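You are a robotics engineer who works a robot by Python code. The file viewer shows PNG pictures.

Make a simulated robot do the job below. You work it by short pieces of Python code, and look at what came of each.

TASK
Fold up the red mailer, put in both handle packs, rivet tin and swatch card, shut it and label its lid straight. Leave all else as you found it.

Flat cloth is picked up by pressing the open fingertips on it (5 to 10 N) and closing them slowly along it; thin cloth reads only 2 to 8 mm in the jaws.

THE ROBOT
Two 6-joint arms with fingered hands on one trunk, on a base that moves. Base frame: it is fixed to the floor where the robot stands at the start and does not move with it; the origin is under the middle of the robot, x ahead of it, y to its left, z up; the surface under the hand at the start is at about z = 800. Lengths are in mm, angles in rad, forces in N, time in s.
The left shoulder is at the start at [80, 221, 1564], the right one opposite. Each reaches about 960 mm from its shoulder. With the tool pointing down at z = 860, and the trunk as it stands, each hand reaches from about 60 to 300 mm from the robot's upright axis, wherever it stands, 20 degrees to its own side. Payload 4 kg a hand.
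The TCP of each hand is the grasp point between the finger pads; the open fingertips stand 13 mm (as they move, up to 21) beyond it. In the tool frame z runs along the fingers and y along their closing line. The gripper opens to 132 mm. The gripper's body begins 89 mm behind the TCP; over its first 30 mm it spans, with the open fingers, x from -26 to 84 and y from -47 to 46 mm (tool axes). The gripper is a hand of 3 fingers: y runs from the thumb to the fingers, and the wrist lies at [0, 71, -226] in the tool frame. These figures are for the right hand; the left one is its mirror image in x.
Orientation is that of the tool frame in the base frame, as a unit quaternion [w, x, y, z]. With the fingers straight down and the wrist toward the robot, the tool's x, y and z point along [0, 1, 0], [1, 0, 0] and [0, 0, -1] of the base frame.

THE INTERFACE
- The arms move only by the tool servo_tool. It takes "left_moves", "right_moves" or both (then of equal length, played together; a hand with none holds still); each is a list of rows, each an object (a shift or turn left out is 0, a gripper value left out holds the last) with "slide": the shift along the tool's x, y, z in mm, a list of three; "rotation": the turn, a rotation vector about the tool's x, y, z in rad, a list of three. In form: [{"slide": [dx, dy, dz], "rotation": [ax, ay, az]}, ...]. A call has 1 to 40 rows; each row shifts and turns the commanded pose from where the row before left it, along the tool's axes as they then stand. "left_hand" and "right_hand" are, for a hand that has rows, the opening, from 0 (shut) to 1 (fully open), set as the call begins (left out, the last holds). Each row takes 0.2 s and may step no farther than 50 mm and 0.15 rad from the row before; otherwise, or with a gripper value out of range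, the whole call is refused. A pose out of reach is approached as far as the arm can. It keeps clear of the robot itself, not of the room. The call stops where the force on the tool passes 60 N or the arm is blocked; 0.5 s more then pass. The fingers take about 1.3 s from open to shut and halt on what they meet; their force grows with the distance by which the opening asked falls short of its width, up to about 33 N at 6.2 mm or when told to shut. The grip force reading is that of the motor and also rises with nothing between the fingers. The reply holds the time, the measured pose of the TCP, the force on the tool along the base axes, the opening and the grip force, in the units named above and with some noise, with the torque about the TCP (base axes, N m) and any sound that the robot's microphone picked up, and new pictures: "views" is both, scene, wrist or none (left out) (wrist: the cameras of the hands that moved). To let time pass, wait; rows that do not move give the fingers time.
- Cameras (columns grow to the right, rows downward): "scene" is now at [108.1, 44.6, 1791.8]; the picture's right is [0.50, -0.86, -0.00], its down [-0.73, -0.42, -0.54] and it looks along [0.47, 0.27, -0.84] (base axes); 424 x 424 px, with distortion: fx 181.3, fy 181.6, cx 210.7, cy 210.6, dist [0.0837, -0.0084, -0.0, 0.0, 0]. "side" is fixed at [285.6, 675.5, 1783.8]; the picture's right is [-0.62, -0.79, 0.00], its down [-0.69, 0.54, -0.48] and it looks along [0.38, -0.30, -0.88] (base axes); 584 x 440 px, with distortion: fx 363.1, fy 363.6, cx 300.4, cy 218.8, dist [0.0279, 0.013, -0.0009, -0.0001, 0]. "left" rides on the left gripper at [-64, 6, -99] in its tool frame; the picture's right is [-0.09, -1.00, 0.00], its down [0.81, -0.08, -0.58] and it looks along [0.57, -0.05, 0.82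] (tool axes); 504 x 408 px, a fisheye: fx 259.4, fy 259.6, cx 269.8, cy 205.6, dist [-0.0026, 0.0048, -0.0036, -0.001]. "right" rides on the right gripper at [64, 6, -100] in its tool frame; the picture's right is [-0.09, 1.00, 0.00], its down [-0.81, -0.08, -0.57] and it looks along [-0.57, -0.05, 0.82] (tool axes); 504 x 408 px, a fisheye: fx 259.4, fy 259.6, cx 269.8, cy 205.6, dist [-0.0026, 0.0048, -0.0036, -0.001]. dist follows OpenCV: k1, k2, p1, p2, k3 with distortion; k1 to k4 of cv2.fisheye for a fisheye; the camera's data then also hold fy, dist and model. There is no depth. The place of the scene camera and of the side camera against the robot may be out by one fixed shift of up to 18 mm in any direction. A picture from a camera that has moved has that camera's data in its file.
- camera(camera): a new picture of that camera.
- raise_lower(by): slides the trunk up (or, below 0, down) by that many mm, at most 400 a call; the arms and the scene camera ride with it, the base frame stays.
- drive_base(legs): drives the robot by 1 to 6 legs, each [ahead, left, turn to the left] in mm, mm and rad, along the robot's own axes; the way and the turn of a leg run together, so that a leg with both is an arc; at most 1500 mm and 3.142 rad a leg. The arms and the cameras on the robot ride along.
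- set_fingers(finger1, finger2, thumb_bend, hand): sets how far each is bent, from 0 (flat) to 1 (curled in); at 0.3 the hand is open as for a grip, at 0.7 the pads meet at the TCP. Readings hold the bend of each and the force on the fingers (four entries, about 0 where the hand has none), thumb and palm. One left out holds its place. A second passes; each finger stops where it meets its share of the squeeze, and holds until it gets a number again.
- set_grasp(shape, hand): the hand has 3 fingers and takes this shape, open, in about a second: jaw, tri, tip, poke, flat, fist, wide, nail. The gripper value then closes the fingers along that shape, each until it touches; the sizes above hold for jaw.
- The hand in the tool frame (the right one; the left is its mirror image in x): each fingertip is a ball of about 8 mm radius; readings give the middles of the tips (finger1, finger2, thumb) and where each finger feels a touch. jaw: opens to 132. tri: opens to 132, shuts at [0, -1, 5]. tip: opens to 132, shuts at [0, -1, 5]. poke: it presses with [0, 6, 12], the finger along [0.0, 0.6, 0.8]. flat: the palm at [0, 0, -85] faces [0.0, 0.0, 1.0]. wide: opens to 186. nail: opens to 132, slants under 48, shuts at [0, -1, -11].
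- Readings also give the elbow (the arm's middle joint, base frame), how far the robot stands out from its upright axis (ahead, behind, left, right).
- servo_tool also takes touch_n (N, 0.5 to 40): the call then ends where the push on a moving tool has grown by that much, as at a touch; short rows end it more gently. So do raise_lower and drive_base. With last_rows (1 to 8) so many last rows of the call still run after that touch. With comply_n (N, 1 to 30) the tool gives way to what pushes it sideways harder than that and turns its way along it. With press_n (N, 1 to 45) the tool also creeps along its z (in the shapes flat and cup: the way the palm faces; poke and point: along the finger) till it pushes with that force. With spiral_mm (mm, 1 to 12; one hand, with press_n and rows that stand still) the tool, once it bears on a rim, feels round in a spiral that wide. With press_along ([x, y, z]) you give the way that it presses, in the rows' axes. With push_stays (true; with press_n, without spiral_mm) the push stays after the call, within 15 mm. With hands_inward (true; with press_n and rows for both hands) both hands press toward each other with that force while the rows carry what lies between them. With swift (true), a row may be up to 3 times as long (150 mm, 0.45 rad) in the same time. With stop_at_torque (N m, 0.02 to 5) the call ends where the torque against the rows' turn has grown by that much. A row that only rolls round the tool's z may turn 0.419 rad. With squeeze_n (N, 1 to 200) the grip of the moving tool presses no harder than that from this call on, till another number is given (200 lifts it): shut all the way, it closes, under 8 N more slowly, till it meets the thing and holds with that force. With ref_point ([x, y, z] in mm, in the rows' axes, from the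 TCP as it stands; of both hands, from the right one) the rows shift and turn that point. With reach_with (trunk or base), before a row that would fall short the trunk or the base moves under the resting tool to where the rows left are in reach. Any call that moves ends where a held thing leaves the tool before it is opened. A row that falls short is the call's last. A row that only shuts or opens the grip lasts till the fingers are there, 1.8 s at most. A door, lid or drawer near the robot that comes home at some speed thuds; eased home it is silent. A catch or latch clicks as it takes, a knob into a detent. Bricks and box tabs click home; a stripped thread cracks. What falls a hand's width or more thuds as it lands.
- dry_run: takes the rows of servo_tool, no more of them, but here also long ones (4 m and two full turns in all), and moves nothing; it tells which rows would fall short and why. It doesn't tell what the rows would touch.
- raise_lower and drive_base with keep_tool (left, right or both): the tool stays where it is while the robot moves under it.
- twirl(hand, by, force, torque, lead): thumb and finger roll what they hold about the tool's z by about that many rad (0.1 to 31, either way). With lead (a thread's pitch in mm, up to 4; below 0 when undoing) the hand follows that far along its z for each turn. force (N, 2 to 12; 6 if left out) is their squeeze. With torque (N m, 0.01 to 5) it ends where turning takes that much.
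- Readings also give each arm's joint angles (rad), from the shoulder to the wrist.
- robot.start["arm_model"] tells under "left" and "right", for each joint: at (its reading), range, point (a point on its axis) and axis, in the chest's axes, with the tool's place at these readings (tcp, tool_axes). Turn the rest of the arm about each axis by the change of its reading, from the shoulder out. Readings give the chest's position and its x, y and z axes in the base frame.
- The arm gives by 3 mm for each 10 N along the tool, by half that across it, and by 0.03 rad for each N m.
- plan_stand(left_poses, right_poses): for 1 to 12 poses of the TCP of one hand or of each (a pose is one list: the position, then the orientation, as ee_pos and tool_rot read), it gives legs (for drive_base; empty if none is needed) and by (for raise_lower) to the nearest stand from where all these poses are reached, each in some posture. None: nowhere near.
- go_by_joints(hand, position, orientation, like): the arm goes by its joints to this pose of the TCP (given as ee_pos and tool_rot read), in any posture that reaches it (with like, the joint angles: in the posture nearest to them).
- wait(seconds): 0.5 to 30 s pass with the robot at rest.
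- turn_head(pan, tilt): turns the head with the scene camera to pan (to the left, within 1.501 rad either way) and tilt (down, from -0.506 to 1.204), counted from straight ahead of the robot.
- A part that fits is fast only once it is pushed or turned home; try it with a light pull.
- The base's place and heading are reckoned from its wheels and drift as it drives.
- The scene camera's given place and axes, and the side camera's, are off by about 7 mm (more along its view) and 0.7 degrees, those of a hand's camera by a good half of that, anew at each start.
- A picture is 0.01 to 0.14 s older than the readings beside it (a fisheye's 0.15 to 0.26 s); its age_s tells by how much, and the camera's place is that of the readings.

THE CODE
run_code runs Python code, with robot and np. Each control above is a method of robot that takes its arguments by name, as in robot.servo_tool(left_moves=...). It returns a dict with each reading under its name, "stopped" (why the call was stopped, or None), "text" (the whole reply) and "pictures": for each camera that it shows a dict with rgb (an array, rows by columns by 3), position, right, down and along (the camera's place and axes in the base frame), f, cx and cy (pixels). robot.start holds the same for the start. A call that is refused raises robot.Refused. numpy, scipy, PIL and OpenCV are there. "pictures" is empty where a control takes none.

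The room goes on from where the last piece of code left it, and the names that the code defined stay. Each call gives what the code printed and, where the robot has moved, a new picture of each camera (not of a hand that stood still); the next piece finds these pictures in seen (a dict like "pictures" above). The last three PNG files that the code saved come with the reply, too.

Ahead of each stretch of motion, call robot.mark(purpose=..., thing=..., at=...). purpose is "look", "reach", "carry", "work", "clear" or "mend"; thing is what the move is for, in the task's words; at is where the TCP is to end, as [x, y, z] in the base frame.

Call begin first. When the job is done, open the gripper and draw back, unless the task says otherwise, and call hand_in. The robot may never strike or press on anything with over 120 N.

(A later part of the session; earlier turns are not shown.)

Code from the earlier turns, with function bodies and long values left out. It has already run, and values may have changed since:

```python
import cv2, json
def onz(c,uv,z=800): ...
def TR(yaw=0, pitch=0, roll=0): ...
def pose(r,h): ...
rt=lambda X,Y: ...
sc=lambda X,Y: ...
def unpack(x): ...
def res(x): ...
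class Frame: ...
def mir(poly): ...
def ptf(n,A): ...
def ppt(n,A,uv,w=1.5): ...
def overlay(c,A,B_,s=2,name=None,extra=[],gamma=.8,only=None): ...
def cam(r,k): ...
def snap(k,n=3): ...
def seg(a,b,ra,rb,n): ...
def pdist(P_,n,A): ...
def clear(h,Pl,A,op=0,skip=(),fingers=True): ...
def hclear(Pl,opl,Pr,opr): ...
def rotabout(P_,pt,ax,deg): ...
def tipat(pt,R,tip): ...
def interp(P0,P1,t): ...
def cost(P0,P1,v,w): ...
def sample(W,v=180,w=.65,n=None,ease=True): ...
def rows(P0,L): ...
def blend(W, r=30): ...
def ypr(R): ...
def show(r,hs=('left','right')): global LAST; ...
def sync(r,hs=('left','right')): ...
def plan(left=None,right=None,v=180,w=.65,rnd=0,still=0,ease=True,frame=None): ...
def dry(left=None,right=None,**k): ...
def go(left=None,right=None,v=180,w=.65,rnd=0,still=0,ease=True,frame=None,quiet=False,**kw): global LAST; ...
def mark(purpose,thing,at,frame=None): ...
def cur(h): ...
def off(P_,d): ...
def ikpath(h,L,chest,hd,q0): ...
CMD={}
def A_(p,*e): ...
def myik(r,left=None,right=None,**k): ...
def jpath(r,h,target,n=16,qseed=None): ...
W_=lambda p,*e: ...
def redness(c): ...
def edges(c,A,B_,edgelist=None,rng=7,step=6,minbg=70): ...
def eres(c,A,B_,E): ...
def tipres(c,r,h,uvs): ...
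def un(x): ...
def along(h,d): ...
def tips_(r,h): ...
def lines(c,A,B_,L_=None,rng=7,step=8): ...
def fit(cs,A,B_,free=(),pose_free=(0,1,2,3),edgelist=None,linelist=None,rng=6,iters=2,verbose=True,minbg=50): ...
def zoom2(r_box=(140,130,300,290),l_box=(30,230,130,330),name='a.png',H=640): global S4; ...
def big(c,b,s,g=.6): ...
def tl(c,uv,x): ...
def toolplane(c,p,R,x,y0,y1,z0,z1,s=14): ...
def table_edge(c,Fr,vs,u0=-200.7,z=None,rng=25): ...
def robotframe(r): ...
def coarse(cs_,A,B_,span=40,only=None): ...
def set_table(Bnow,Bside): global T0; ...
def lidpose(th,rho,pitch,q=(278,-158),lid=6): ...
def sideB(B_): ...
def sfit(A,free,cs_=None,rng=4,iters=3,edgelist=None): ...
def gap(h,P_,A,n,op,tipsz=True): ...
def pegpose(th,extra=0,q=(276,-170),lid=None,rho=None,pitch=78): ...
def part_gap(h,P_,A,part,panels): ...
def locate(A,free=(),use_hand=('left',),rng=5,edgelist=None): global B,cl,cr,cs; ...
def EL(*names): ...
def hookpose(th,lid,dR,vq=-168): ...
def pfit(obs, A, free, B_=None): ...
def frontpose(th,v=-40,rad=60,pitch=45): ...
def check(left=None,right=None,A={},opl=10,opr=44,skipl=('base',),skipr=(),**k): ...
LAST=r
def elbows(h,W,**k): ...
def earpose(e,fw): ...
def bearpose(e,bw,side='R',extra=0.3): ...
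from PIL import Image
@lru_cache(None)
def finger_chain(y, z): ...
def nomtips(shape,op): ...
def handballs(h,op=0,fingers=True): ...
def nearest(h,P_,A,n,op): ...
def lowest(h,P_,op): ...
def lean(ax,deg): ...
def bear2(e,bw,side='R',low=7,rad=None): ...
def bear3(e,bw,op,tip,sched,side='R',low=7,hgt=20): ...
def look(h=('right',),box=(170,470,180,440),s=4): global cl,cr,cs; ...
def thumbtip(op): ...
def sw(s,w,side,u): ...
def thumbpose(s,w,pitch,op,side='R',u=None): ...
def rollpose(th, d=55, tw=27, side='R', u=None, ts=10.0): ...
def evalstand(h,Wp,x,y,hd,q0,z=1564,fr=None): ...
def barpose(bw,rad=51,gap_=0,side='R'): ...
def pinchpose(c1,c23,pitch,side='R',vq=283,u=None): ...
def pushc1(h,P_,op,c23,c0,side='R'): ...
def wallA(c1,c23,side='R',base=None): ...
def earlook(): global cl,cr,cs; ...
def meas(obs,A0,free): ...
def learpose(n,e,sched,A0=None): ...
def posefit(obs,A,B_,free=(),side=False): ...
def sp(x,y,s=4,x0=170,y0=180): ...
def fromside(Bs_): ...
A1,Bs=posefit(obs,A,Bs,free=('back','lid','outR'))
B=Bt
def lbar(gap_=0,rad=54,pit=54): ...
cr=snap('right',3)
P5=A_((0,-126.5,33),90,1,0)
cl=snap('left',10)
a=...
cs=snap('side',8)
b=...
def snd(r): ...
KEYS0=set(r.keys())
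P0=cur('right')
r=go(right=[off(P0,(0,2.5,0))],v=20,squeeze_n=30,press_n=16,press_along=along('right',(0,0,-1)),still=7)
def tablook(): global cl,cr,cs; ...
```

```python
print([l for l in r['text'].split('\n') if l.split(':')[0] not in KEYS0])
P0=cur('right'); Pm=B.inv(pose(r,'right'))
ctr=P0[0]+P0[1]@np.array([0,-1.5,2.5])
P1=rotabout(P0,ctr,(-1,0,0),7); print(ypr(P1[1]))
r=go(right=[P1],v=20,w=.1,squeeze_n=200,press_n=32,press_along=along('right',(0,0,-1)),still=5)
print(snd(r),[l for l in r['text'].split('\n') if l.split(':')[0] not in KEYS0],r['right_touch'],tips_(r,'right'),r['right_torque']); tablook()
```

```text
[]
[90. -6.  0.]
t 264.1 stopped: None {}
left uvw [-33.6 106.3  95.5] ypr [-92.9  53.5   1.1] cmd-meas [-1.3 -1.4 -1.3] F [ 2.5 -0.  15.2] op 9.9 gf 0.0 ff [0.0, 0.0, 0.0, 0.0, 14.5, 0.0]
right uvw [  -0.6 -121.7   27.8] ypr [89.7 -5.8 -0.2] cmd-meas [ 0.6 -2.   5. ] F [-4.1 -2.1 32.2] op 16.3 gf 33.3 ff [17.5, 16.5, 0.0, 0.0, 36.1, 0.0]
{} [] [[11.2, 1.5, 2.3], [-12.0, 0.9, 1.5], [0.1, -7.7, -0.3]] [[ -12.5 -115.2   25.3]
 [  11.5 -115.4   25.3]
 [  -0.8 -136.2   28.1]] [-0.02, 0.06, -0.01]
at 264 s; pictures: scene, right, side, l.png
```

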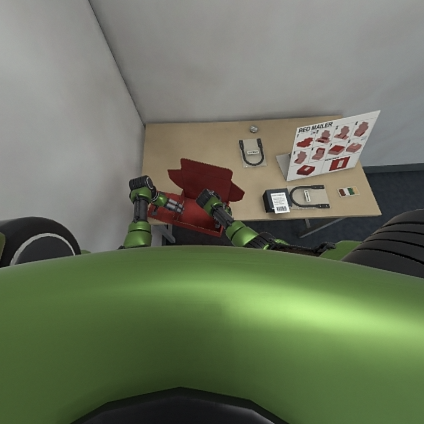

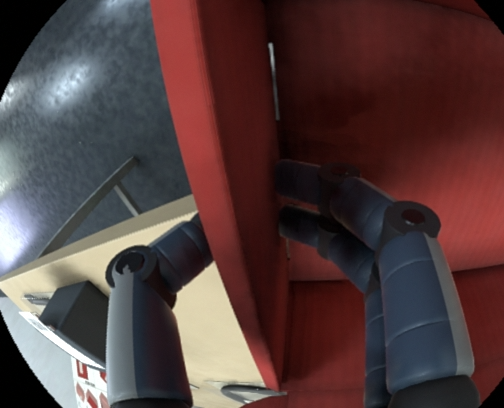

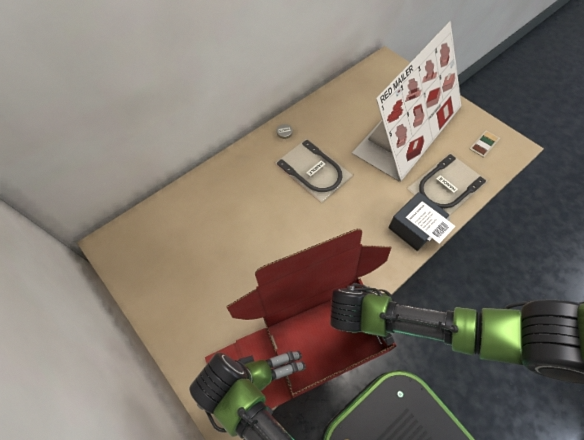

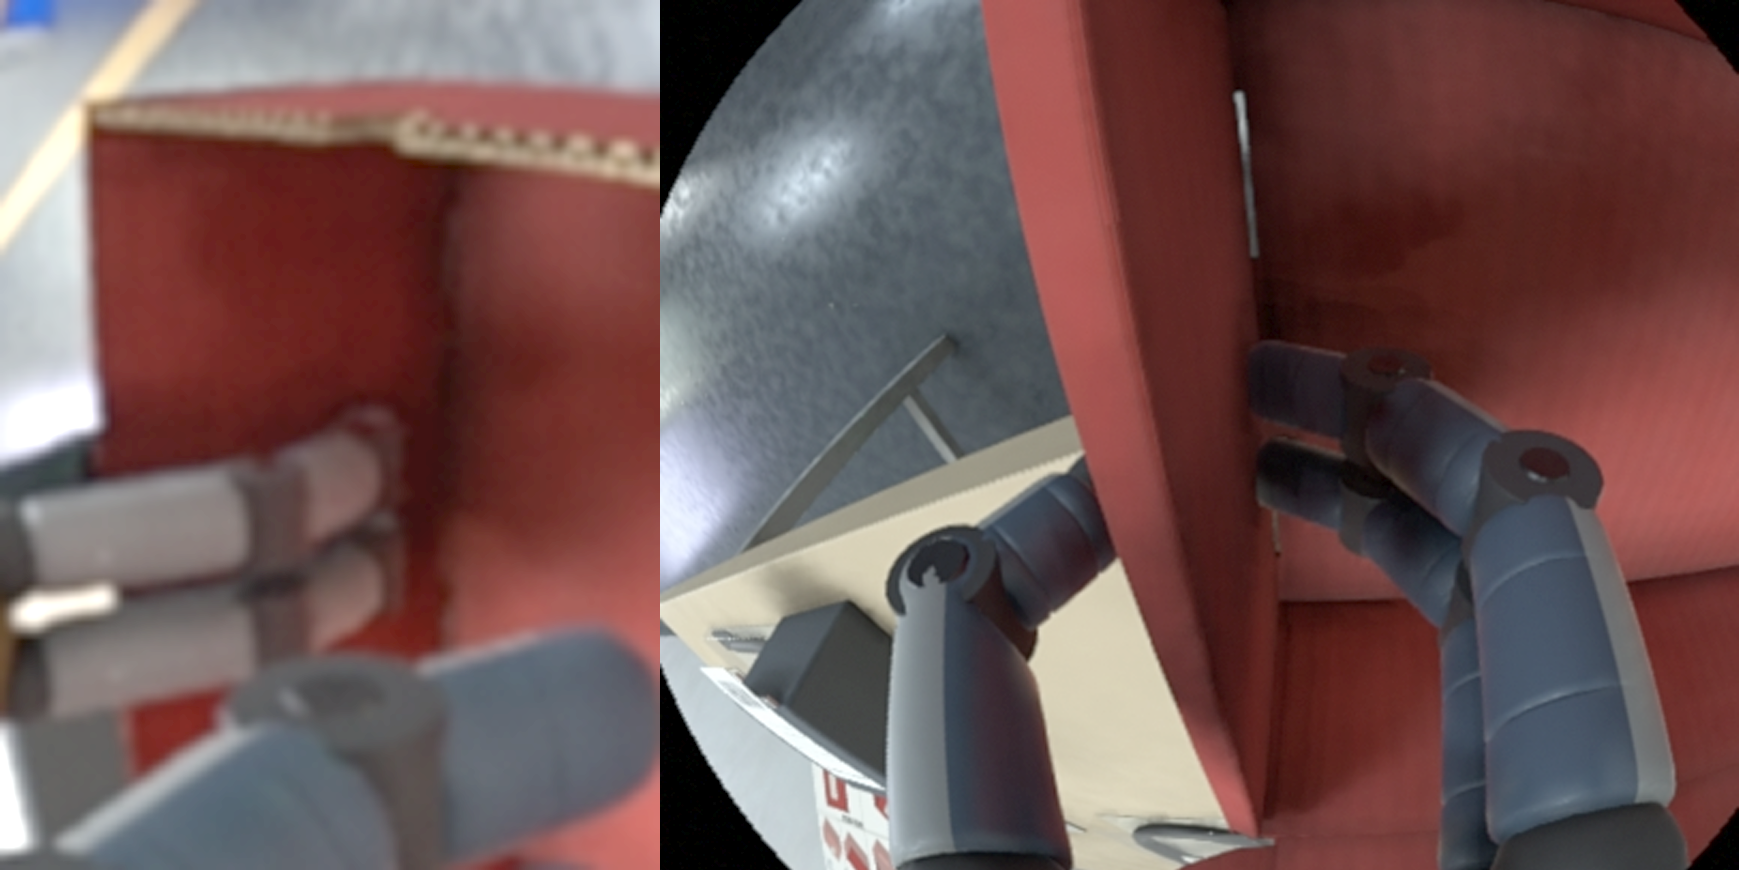

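```python
cr=snap('right',16); cl=snap('left',16)
a=(255*np.clip(cv2.resize(cr['rgb'][0:150,235:305],None,fx=9,fy=9,interpolation=cv2.INTER_CUBIC)/110.,0,1)**.6).astype(np.uint8)
b=(255*np.clip(cv2.resize(cr['rgb'][220:370,255:325],None,fx=9,fy=9,interpolation=cv2.INTER_CUBIC)/110.,0,1)**.6).astype(np.uint8)
c_=(255*np.clip(cv2.resize(cl['rgb'][55:165,195:250],None,fx=12.3,fy=12.3,interpolation=cv2.INTER_CUBIC)/110.,0,1)**.6).astype(np.uint8)
Image.fromarray(np.hstack([a[:1350],b[:1350],c_[:1350]])).save('l.png')
for uv in ((270,43),(273,43),(276,119),(279,119),(288,240),(289,258)):
    print(uv,B.l(onz(cr,uv,B.o[2]+2.9)).round(1))
```

```text
(270, 43) [ -63.  -118.9    2.9]
(273, 43) [ -62.9 -117.6    2.9]
(276, 119) [ -28.1 -119.5    2.9]
(279, 119) [ -28.  -118.1    2.9]
(288, 240) [  46.4 -118.4    2.9]
(289, 258) [  62.6 -118.6    2.9]
at 264 s; pictures: l.png
```

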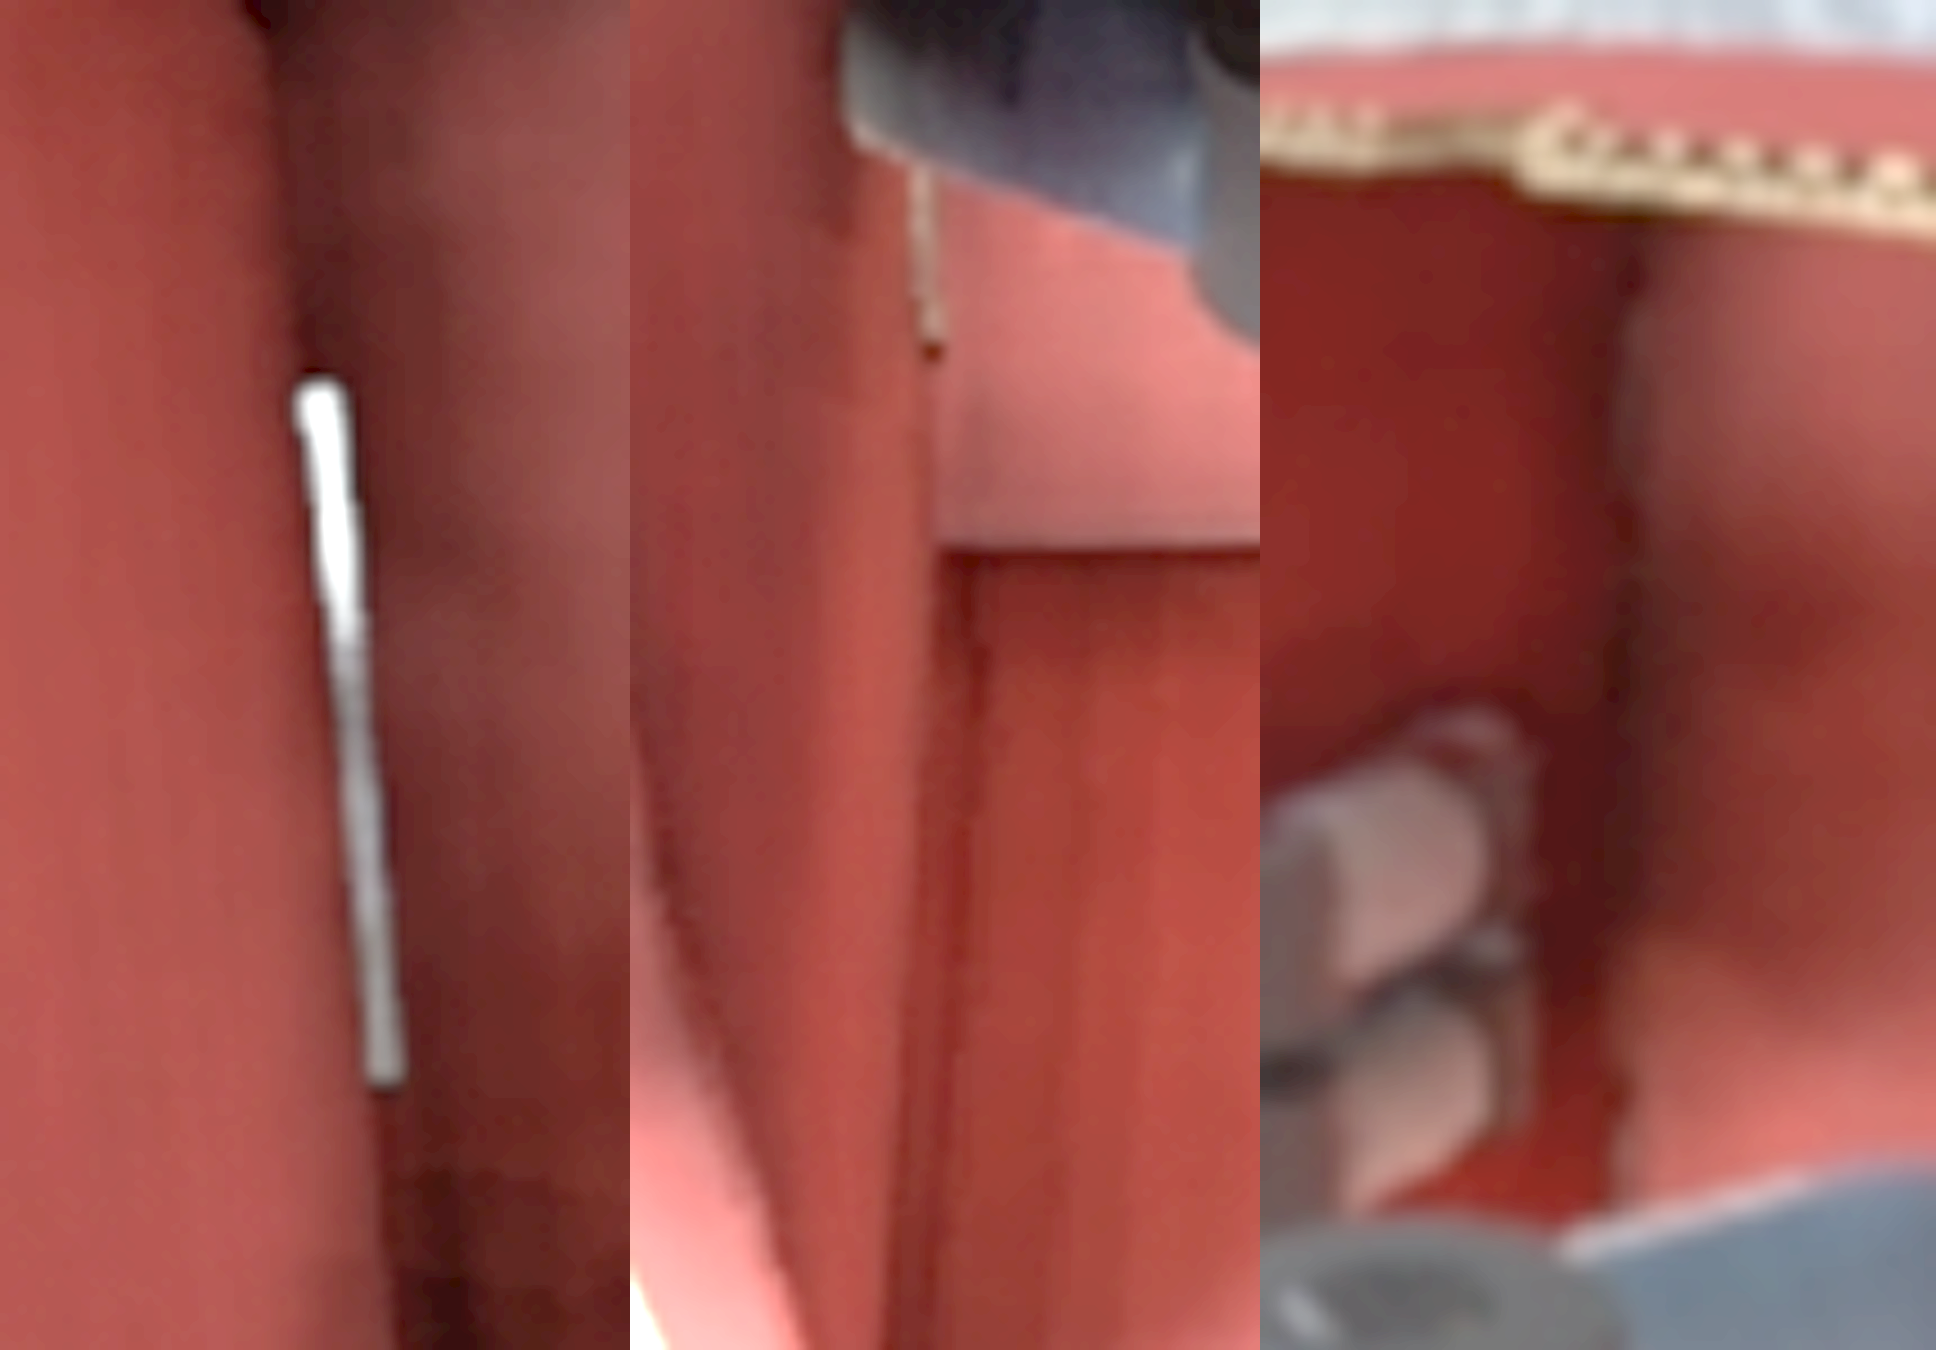

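```python
Pm=B.inv(pose(r,'right'))
CMD['right']=B.pose(Pm[0]+np.array([.6,.3,-8.5]),Pm[1])
def extra(r): return [l for l in r['text'].split('\n') if l.split(':')[0] not in KEYS0]
P1=A_((0,-122.5,29),90,-3,0)
r=go(right=[P1],v=20,w=.1,still=1,quiet=True); print(extra(r),r['right_ft_force'],r['right_finger forces'])
r=go(right=[P1],right_hand=22/132,still=2)
print(extra(r),r['right_touch'],tips_(r,'right')); tablook()
```

```text
[] [-1.0, 4.1, 7.7] [15.8, 15.0, 0.1, 0.1, 27.4, 0.0]
t 268.4 stopped: None {}
left uvw [-31.6 107.6  95.3] ypr [-92.2  53.5   0.4] cmd-meas [-3.3 -2.8 -1.1] F [-1.  0. 15.] op 8.3 gf 0.1 ff [0.0, 0.1, 0.1, 0.0, 16.1, 0.0]
right uvw [  -0.4 -122.9   28.5] ypr [90.3 -3.1  0.5] cmd-meas [0.4 0.4 0.5] F [1.2 1.7 1.2] op 19.5 gf 0.1 ff [0.9, 0.9, 0.0, 0.0, 0.3, 0.0]
[] [[11.7, 4.4, 3.9], [-12.0, 4.5, 4.0], None] [[ -12.5 -112.1   24.1]
 [  11.5 -111.7   24.6]
 [  -0.8 -138.3   28.8]]
at 268 s; pictures: scene, right, side, l.png
```

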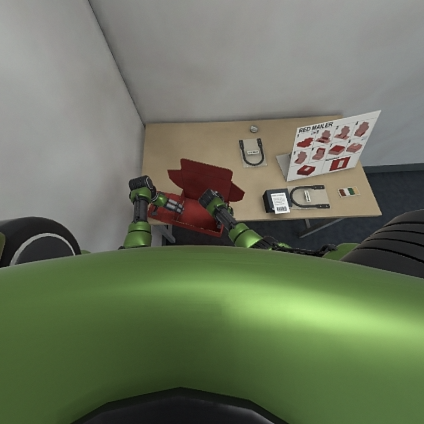

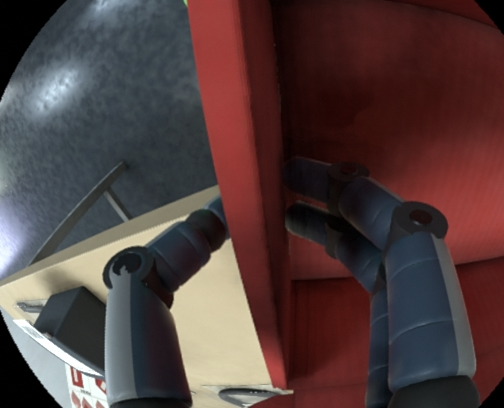

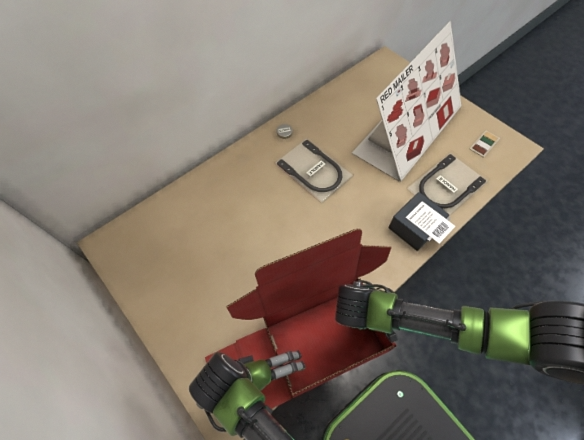

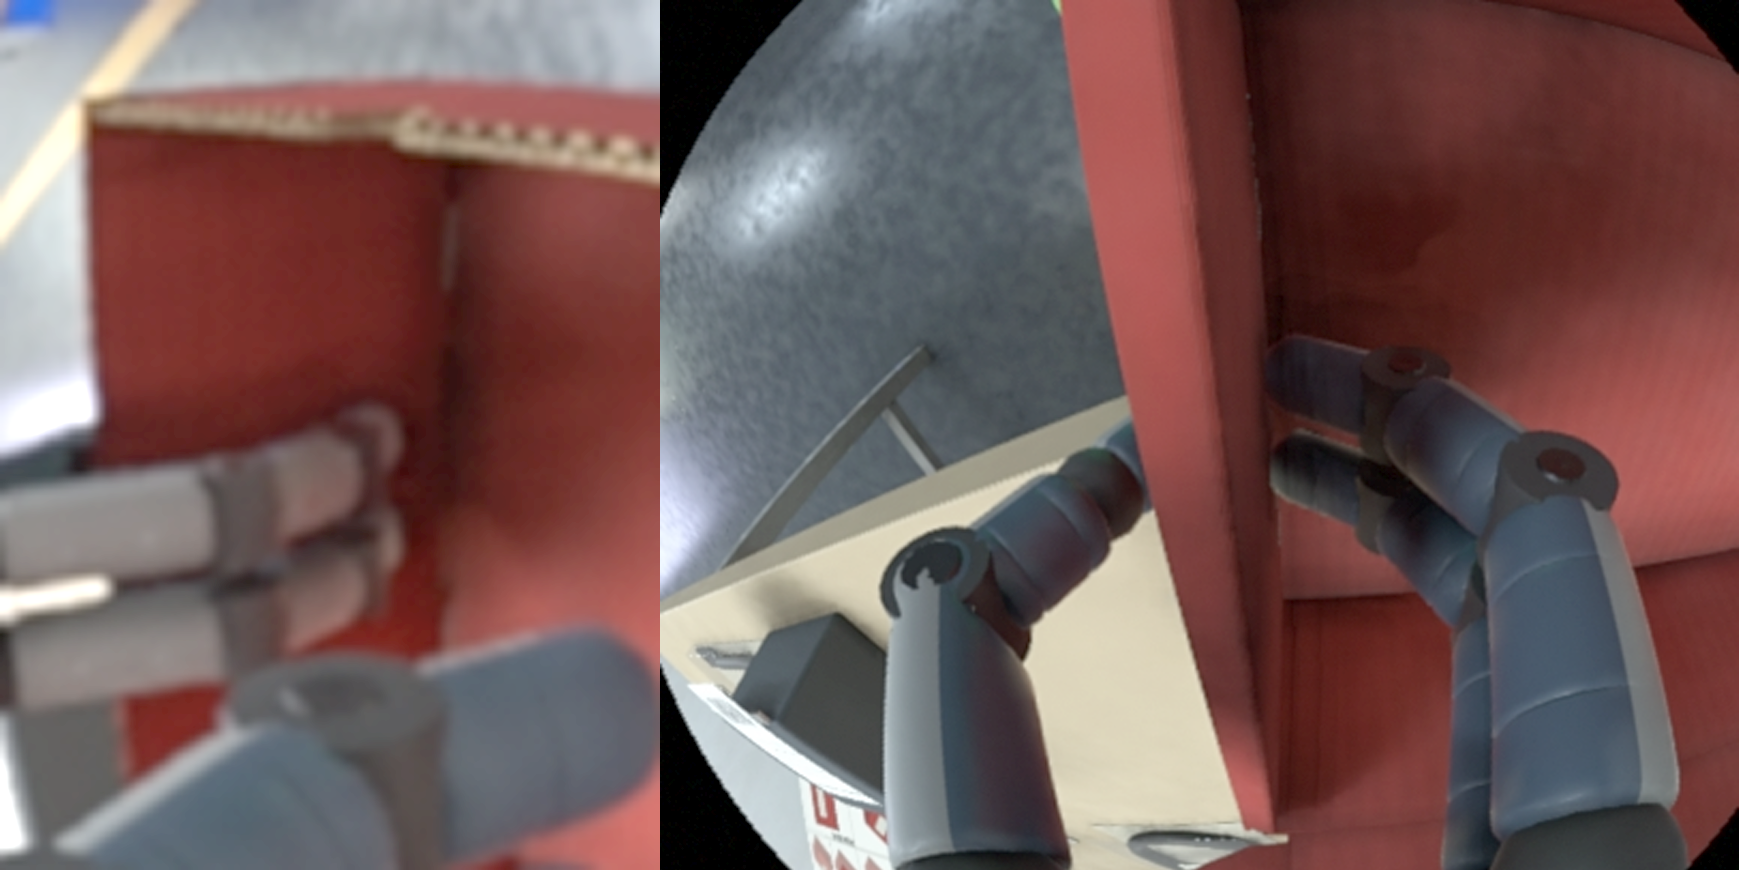

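```python
r=go(right=[P1],right_hand=32/132,still=2)
print(extra(r),r['right_touch'],tips_(r,'right')); tablook()
```

```text
t 269.4 stopped: None {}
left uvw [-31.6 107.3  95.1] ypr [-92.2  53.5   0.4] cmd-meas [-3.3 -2.4 -0.9] F [-0.4  0.7 15.9] op 10.2 gf 0.1 ff [0.1, 0.0, 0.0, 0.0, 15.5, 0.1]
right uvw [  -0.5 -123.4   28.4] ypr [90.3 -3.1  0.6] cmd-meas [0.5 0.9 0.6] F [ 0.2 -0.4  0. ] op 31.5 gf 0.0 ff [0.0, 0.0, 0.0, 0.0, 0.0, 0.1]
Traceback (most recent call last):
  File "code146", line 3, in <module>
    print(extra(r),r['right_touch'],tips_(r,'right')); tablook()
                   ~^^^^^^^^^^^^^^^
KeyError: 'right_touch'
at 269 s; pictures: scene, right, side
```

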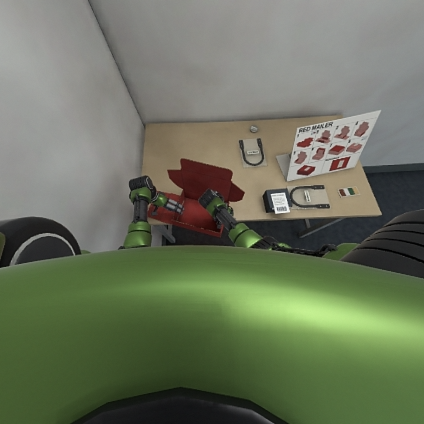

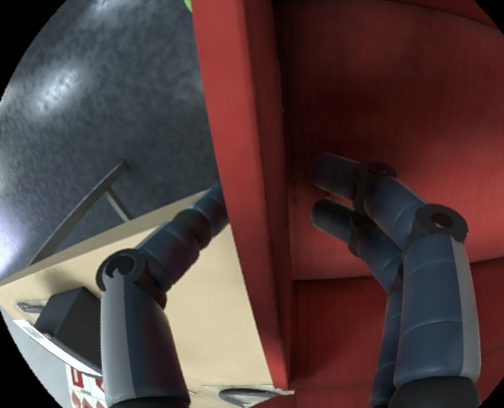

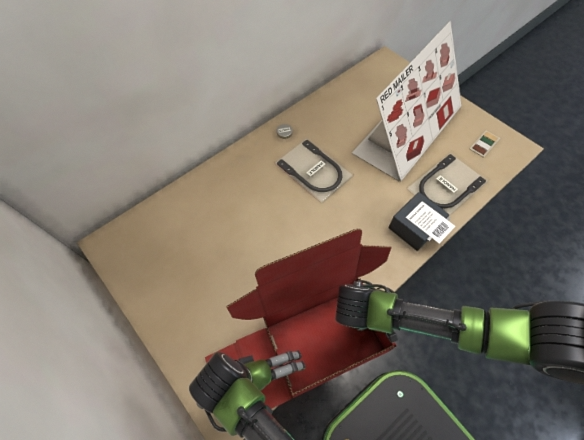

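```python
print(extra(r)); sync(r,['right'])
def ticks(r,h): return r.get(h+'_touch')
FT=lambda op:np.array([0,8+op/2,5.])
Rp=TR(90,12)
Pt=tipat((2,-122.8,82.5+11),Rp,FT(31.5)); print(Pt[0])
up=[A_((0,-124,70),90,0,0),A_((1,-127,100),90,4,0),off(Pt,(0,0,7))]
myik(LAST,right=up+[Pt],v=100)
mark('work','red mailer: press the right wall top down',Pt[0])
r=go(right=up,v=90,rnd=10,quiet=True); print(extra(r))
r=go(right=[off(Pt,(0,0,-8))],v=25,touch_n=5); print(extra(r),ticks(r,'right'),tips_(r,'right'))
tablook()
```

```text
[]
[   2.  -147.1   93.5]
right 0.15/5 0.11/5 0.08/5 0.06/5 0.06/5 0.15/5 0.18/5 [-0.43, -0.1, 0.0, 1.61, -0.38, -1.83, -0.91]
[]
t 272.4 stopped: stopped in row 4 (right hand): the force on the tool changed by as much as was asked; the commanded pose now lies on the row's line, as far along as the tool got {}
left uvw [-33.2 104.6  95.5] ypr [-92.4  53.4   0.5] cmd-meas [-1.7  0.3 -1.3] F [-0.3  1.2 15.7] op 8.6 gf 0.0 ff [0.1, 0.0, 0.1, 0.0, 14.8, 0.0]
right uvw [   1.9 -151.3   92.2] ypr [89.9 12.2 -0.4] cmd-meas [ 0.1  4.2 -6.8] F [-0.1  0.3  0.9] op 30.9 gf 0.0 ff [0.6, 1.0, 0.0, 0.1, 0.0, 0.1]
["stopped in row 4 (right hand): the force on the tool changed by as much as was asked; the commanded pose now lies on the row's line, as far along as the tool got"] [[16.4, 22.8, 13.9], [-7.8, 23.7, 14.7], None] [[ -10.1 -127.    92.2]
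 [  14.1 -127.6   92.5]
 [   2.2 -174.5   83. ]]
at 272 s; pictures: scene, right, side, l.png
```

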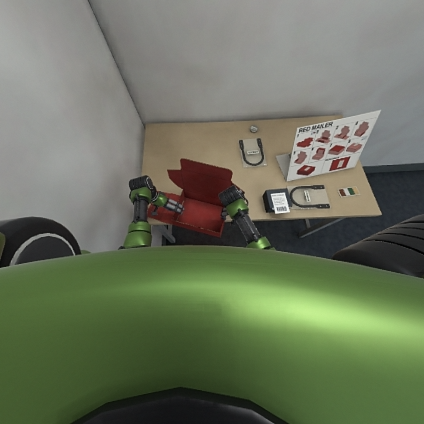

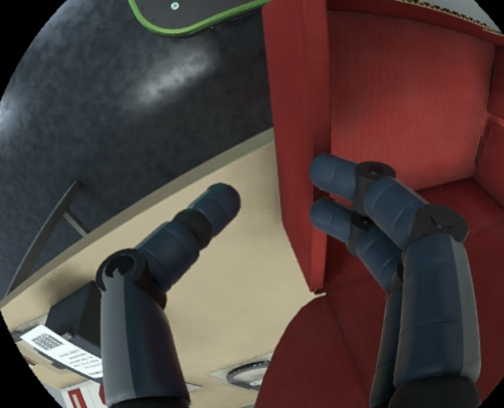

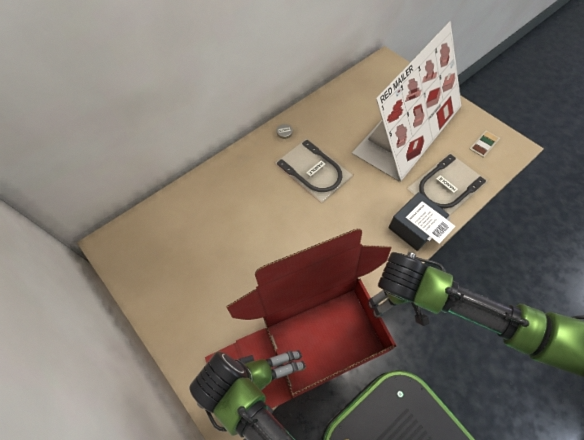

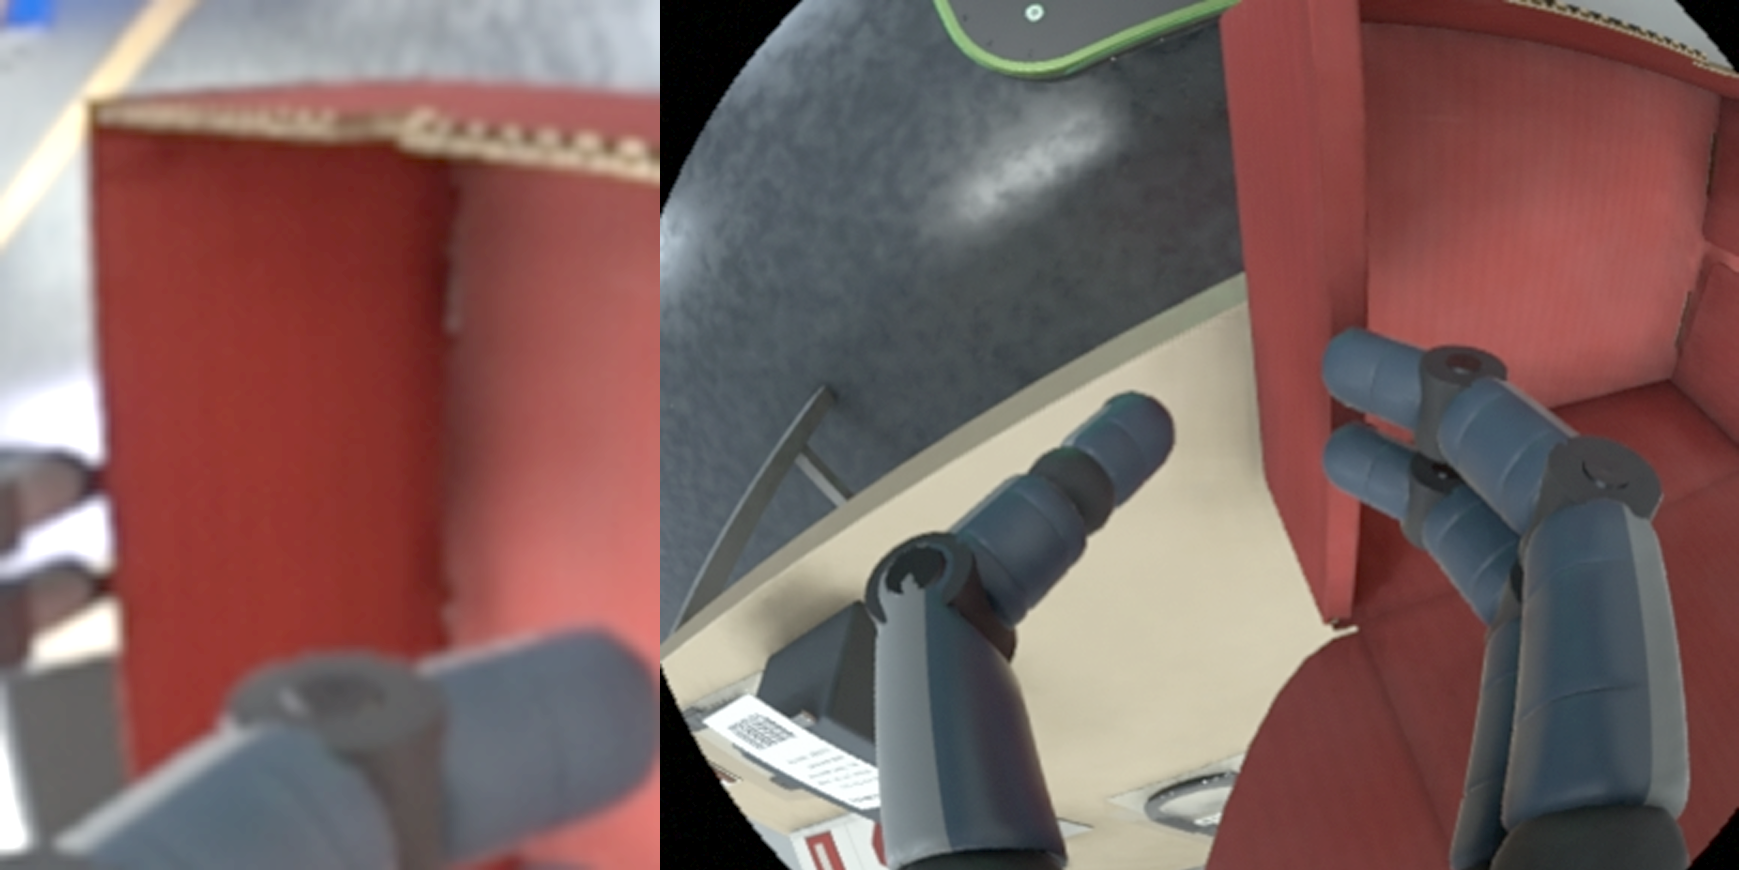

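```python
cr=snap('right',4); cs=snap('side',4)
for uv in ((311,280),(326,280),(304,30),(329,30)):
    print(uv,B.l(onz(cr,uv,B.o[2]+82.6)).round(1))
A=wallA(90,180); A.update(front=92,back=87,lid=2,efR=90,ebR=90,efL=88,ebL=90)
Bg=Frame(Bs.w([0,6,0]),Bs.yaw)
A1,Bs1=fit([cs],A,Bg,free=('back','lid'),pose_free=(0,1,3),rng=4,linelist=[],iters=4,edgelist=EL('tuck','dL','dR','outL','inL'))
Bt=fromside(Bs1); print(B.l(Bt.o),Bt.yaw-B.yaw)
im=overlay(cs,A1,Bs1,s=4); Image.fromarray(im[180*4:,170*4:470*4]).save('s.png'); overlay(cr,A1,Bt,s=3,name='r.png')
```

```text
(311, 280) [  75.4 -129.3   82.6]
(326, 280) [  80.1 -118.5   82.6]
(304, 30) [ -66.  -130.1   82.6]
(329, 30) [ -66.  -119.8   82.6]
fit [(129, 0.11)] d [ 1.5 -0.9  0. ] dyaw 0.25 {'back': 85.8, 'lid': -1.0}
[1.5 5.1 0. ] 0.24938305693631335
at 272 s; pictures: s.png, r.png
```

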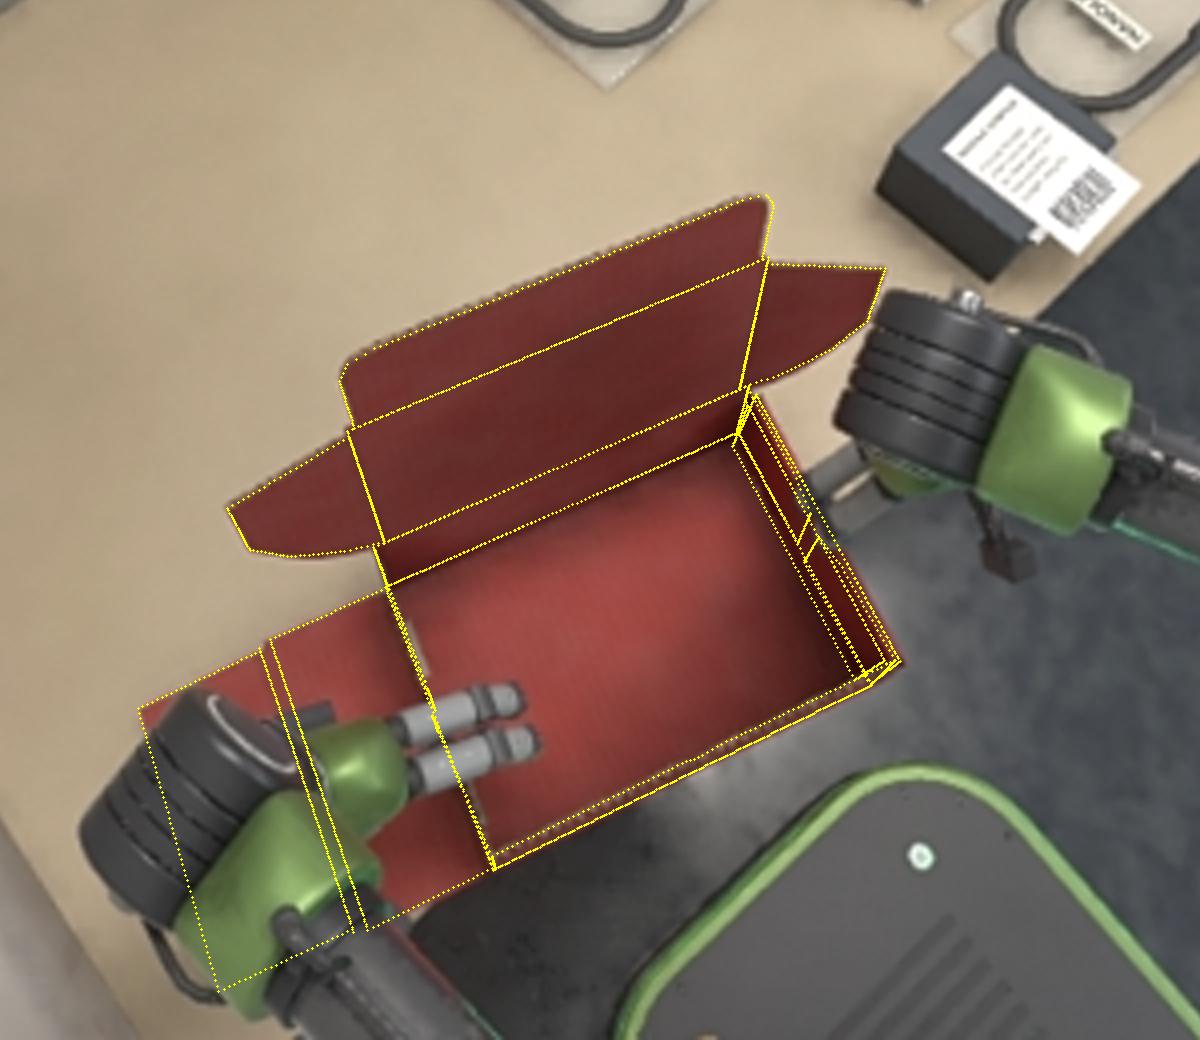

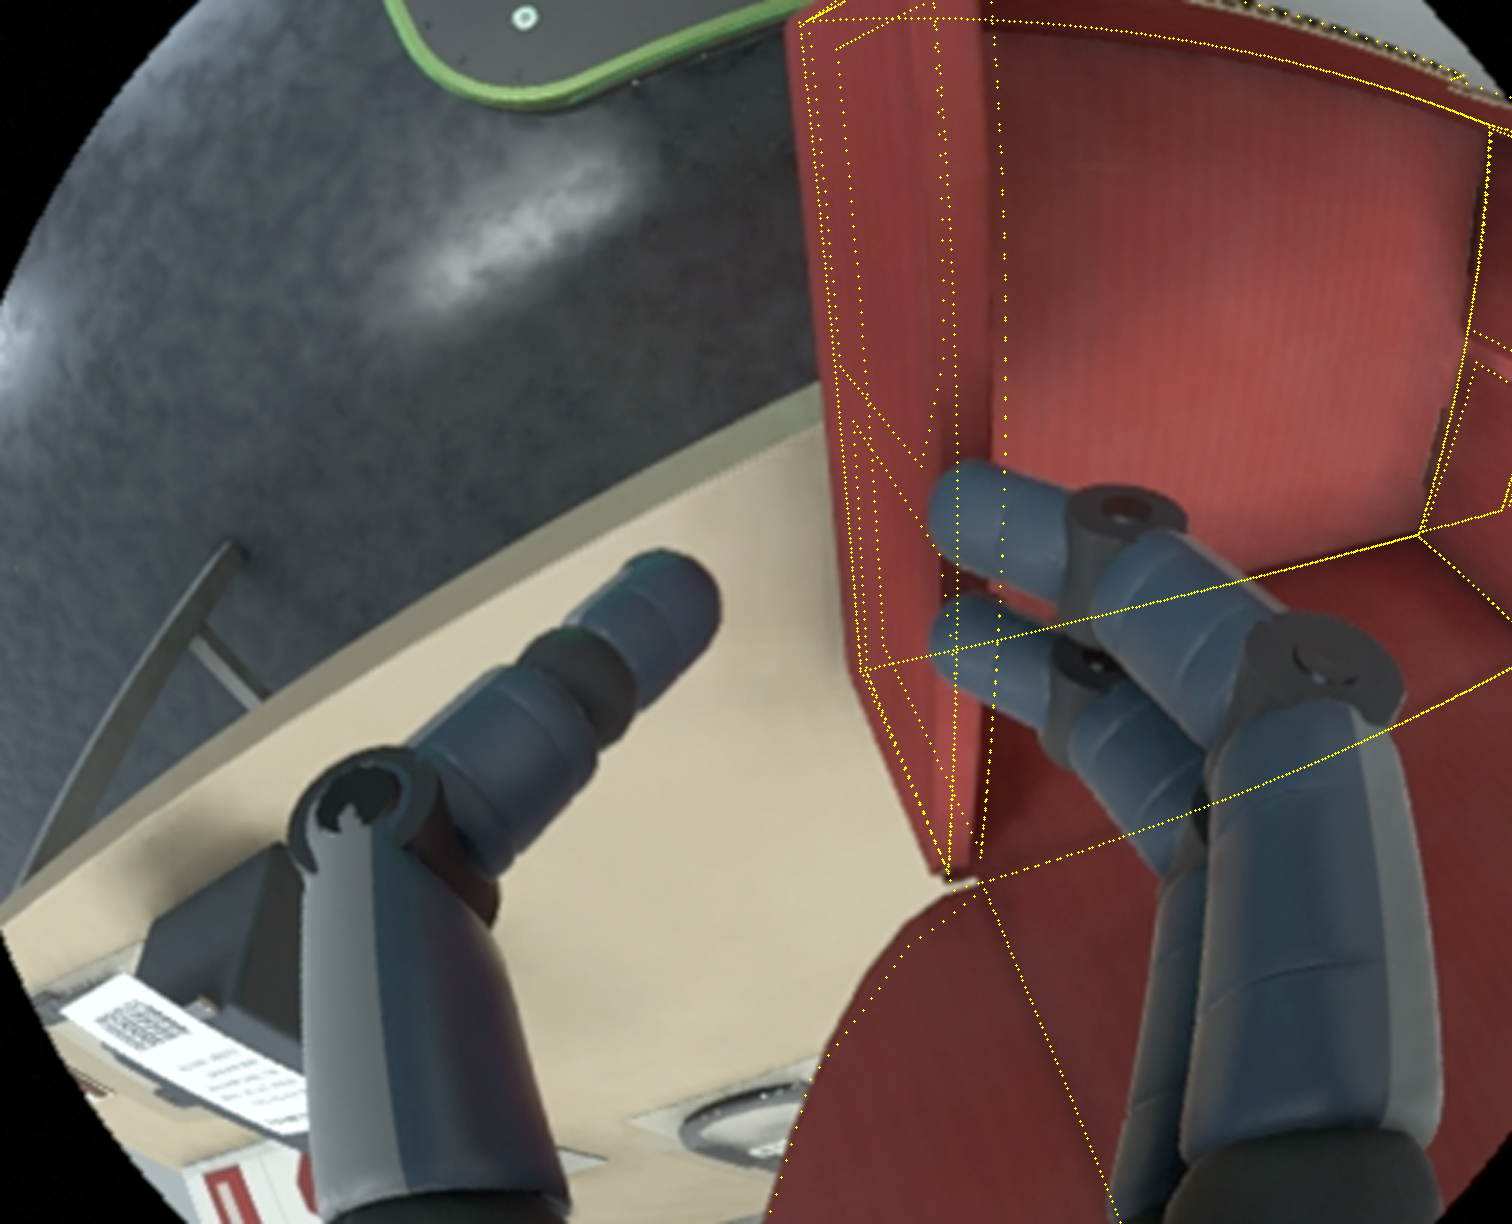

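```python
P0=cur('right')
r=go(right=[off(P0,(0,4.5,0))],v=20,still=1,quiet=True); print(extra(r))
r=go(right=[cur('right')],press_n=22,press_along=along('right',(0,0,-1)),still=8)
p,R=B.inv(pose(r,'right'))
print(extra(r),[p+R@np.array(t) for t in r['right_touch'] if t],tips_(r,'right')); tablook()
```

```text
[]
t 276.1 stopped: None {}
left uvw [-32.9 104.3  94.8] ypr [-92.7  53.4   0.9] cmd-meas [-1.9  0.6 -0.6] F [ 2.  -0.6 13.3] op 9.7 gf 0.2 ff [0.1, 0.0, 0.0, 0.1, 14.5, 0.0]
right uvw [   2.1 -149.8   92.4] ypr [90.2 12.8 -0.4] cmd-meas [-0.2  3.  -0.2] F [-1.1 -9.6 23.2] op 30.7 gf 0.0 ff [13.3, 11.2, 0.0, 0.0, 0.1, 0.0]
[] [array([ -11.1, -124.7,   83.6]), array([  12.4, -124.6,   83.7])] [[  -9.8 -126.5   92.8]
 [  14.2 -126.    92.9]
 [   2.5 -172.9   83. ]]
at 276 s; pictures: scene, side, l.png
```

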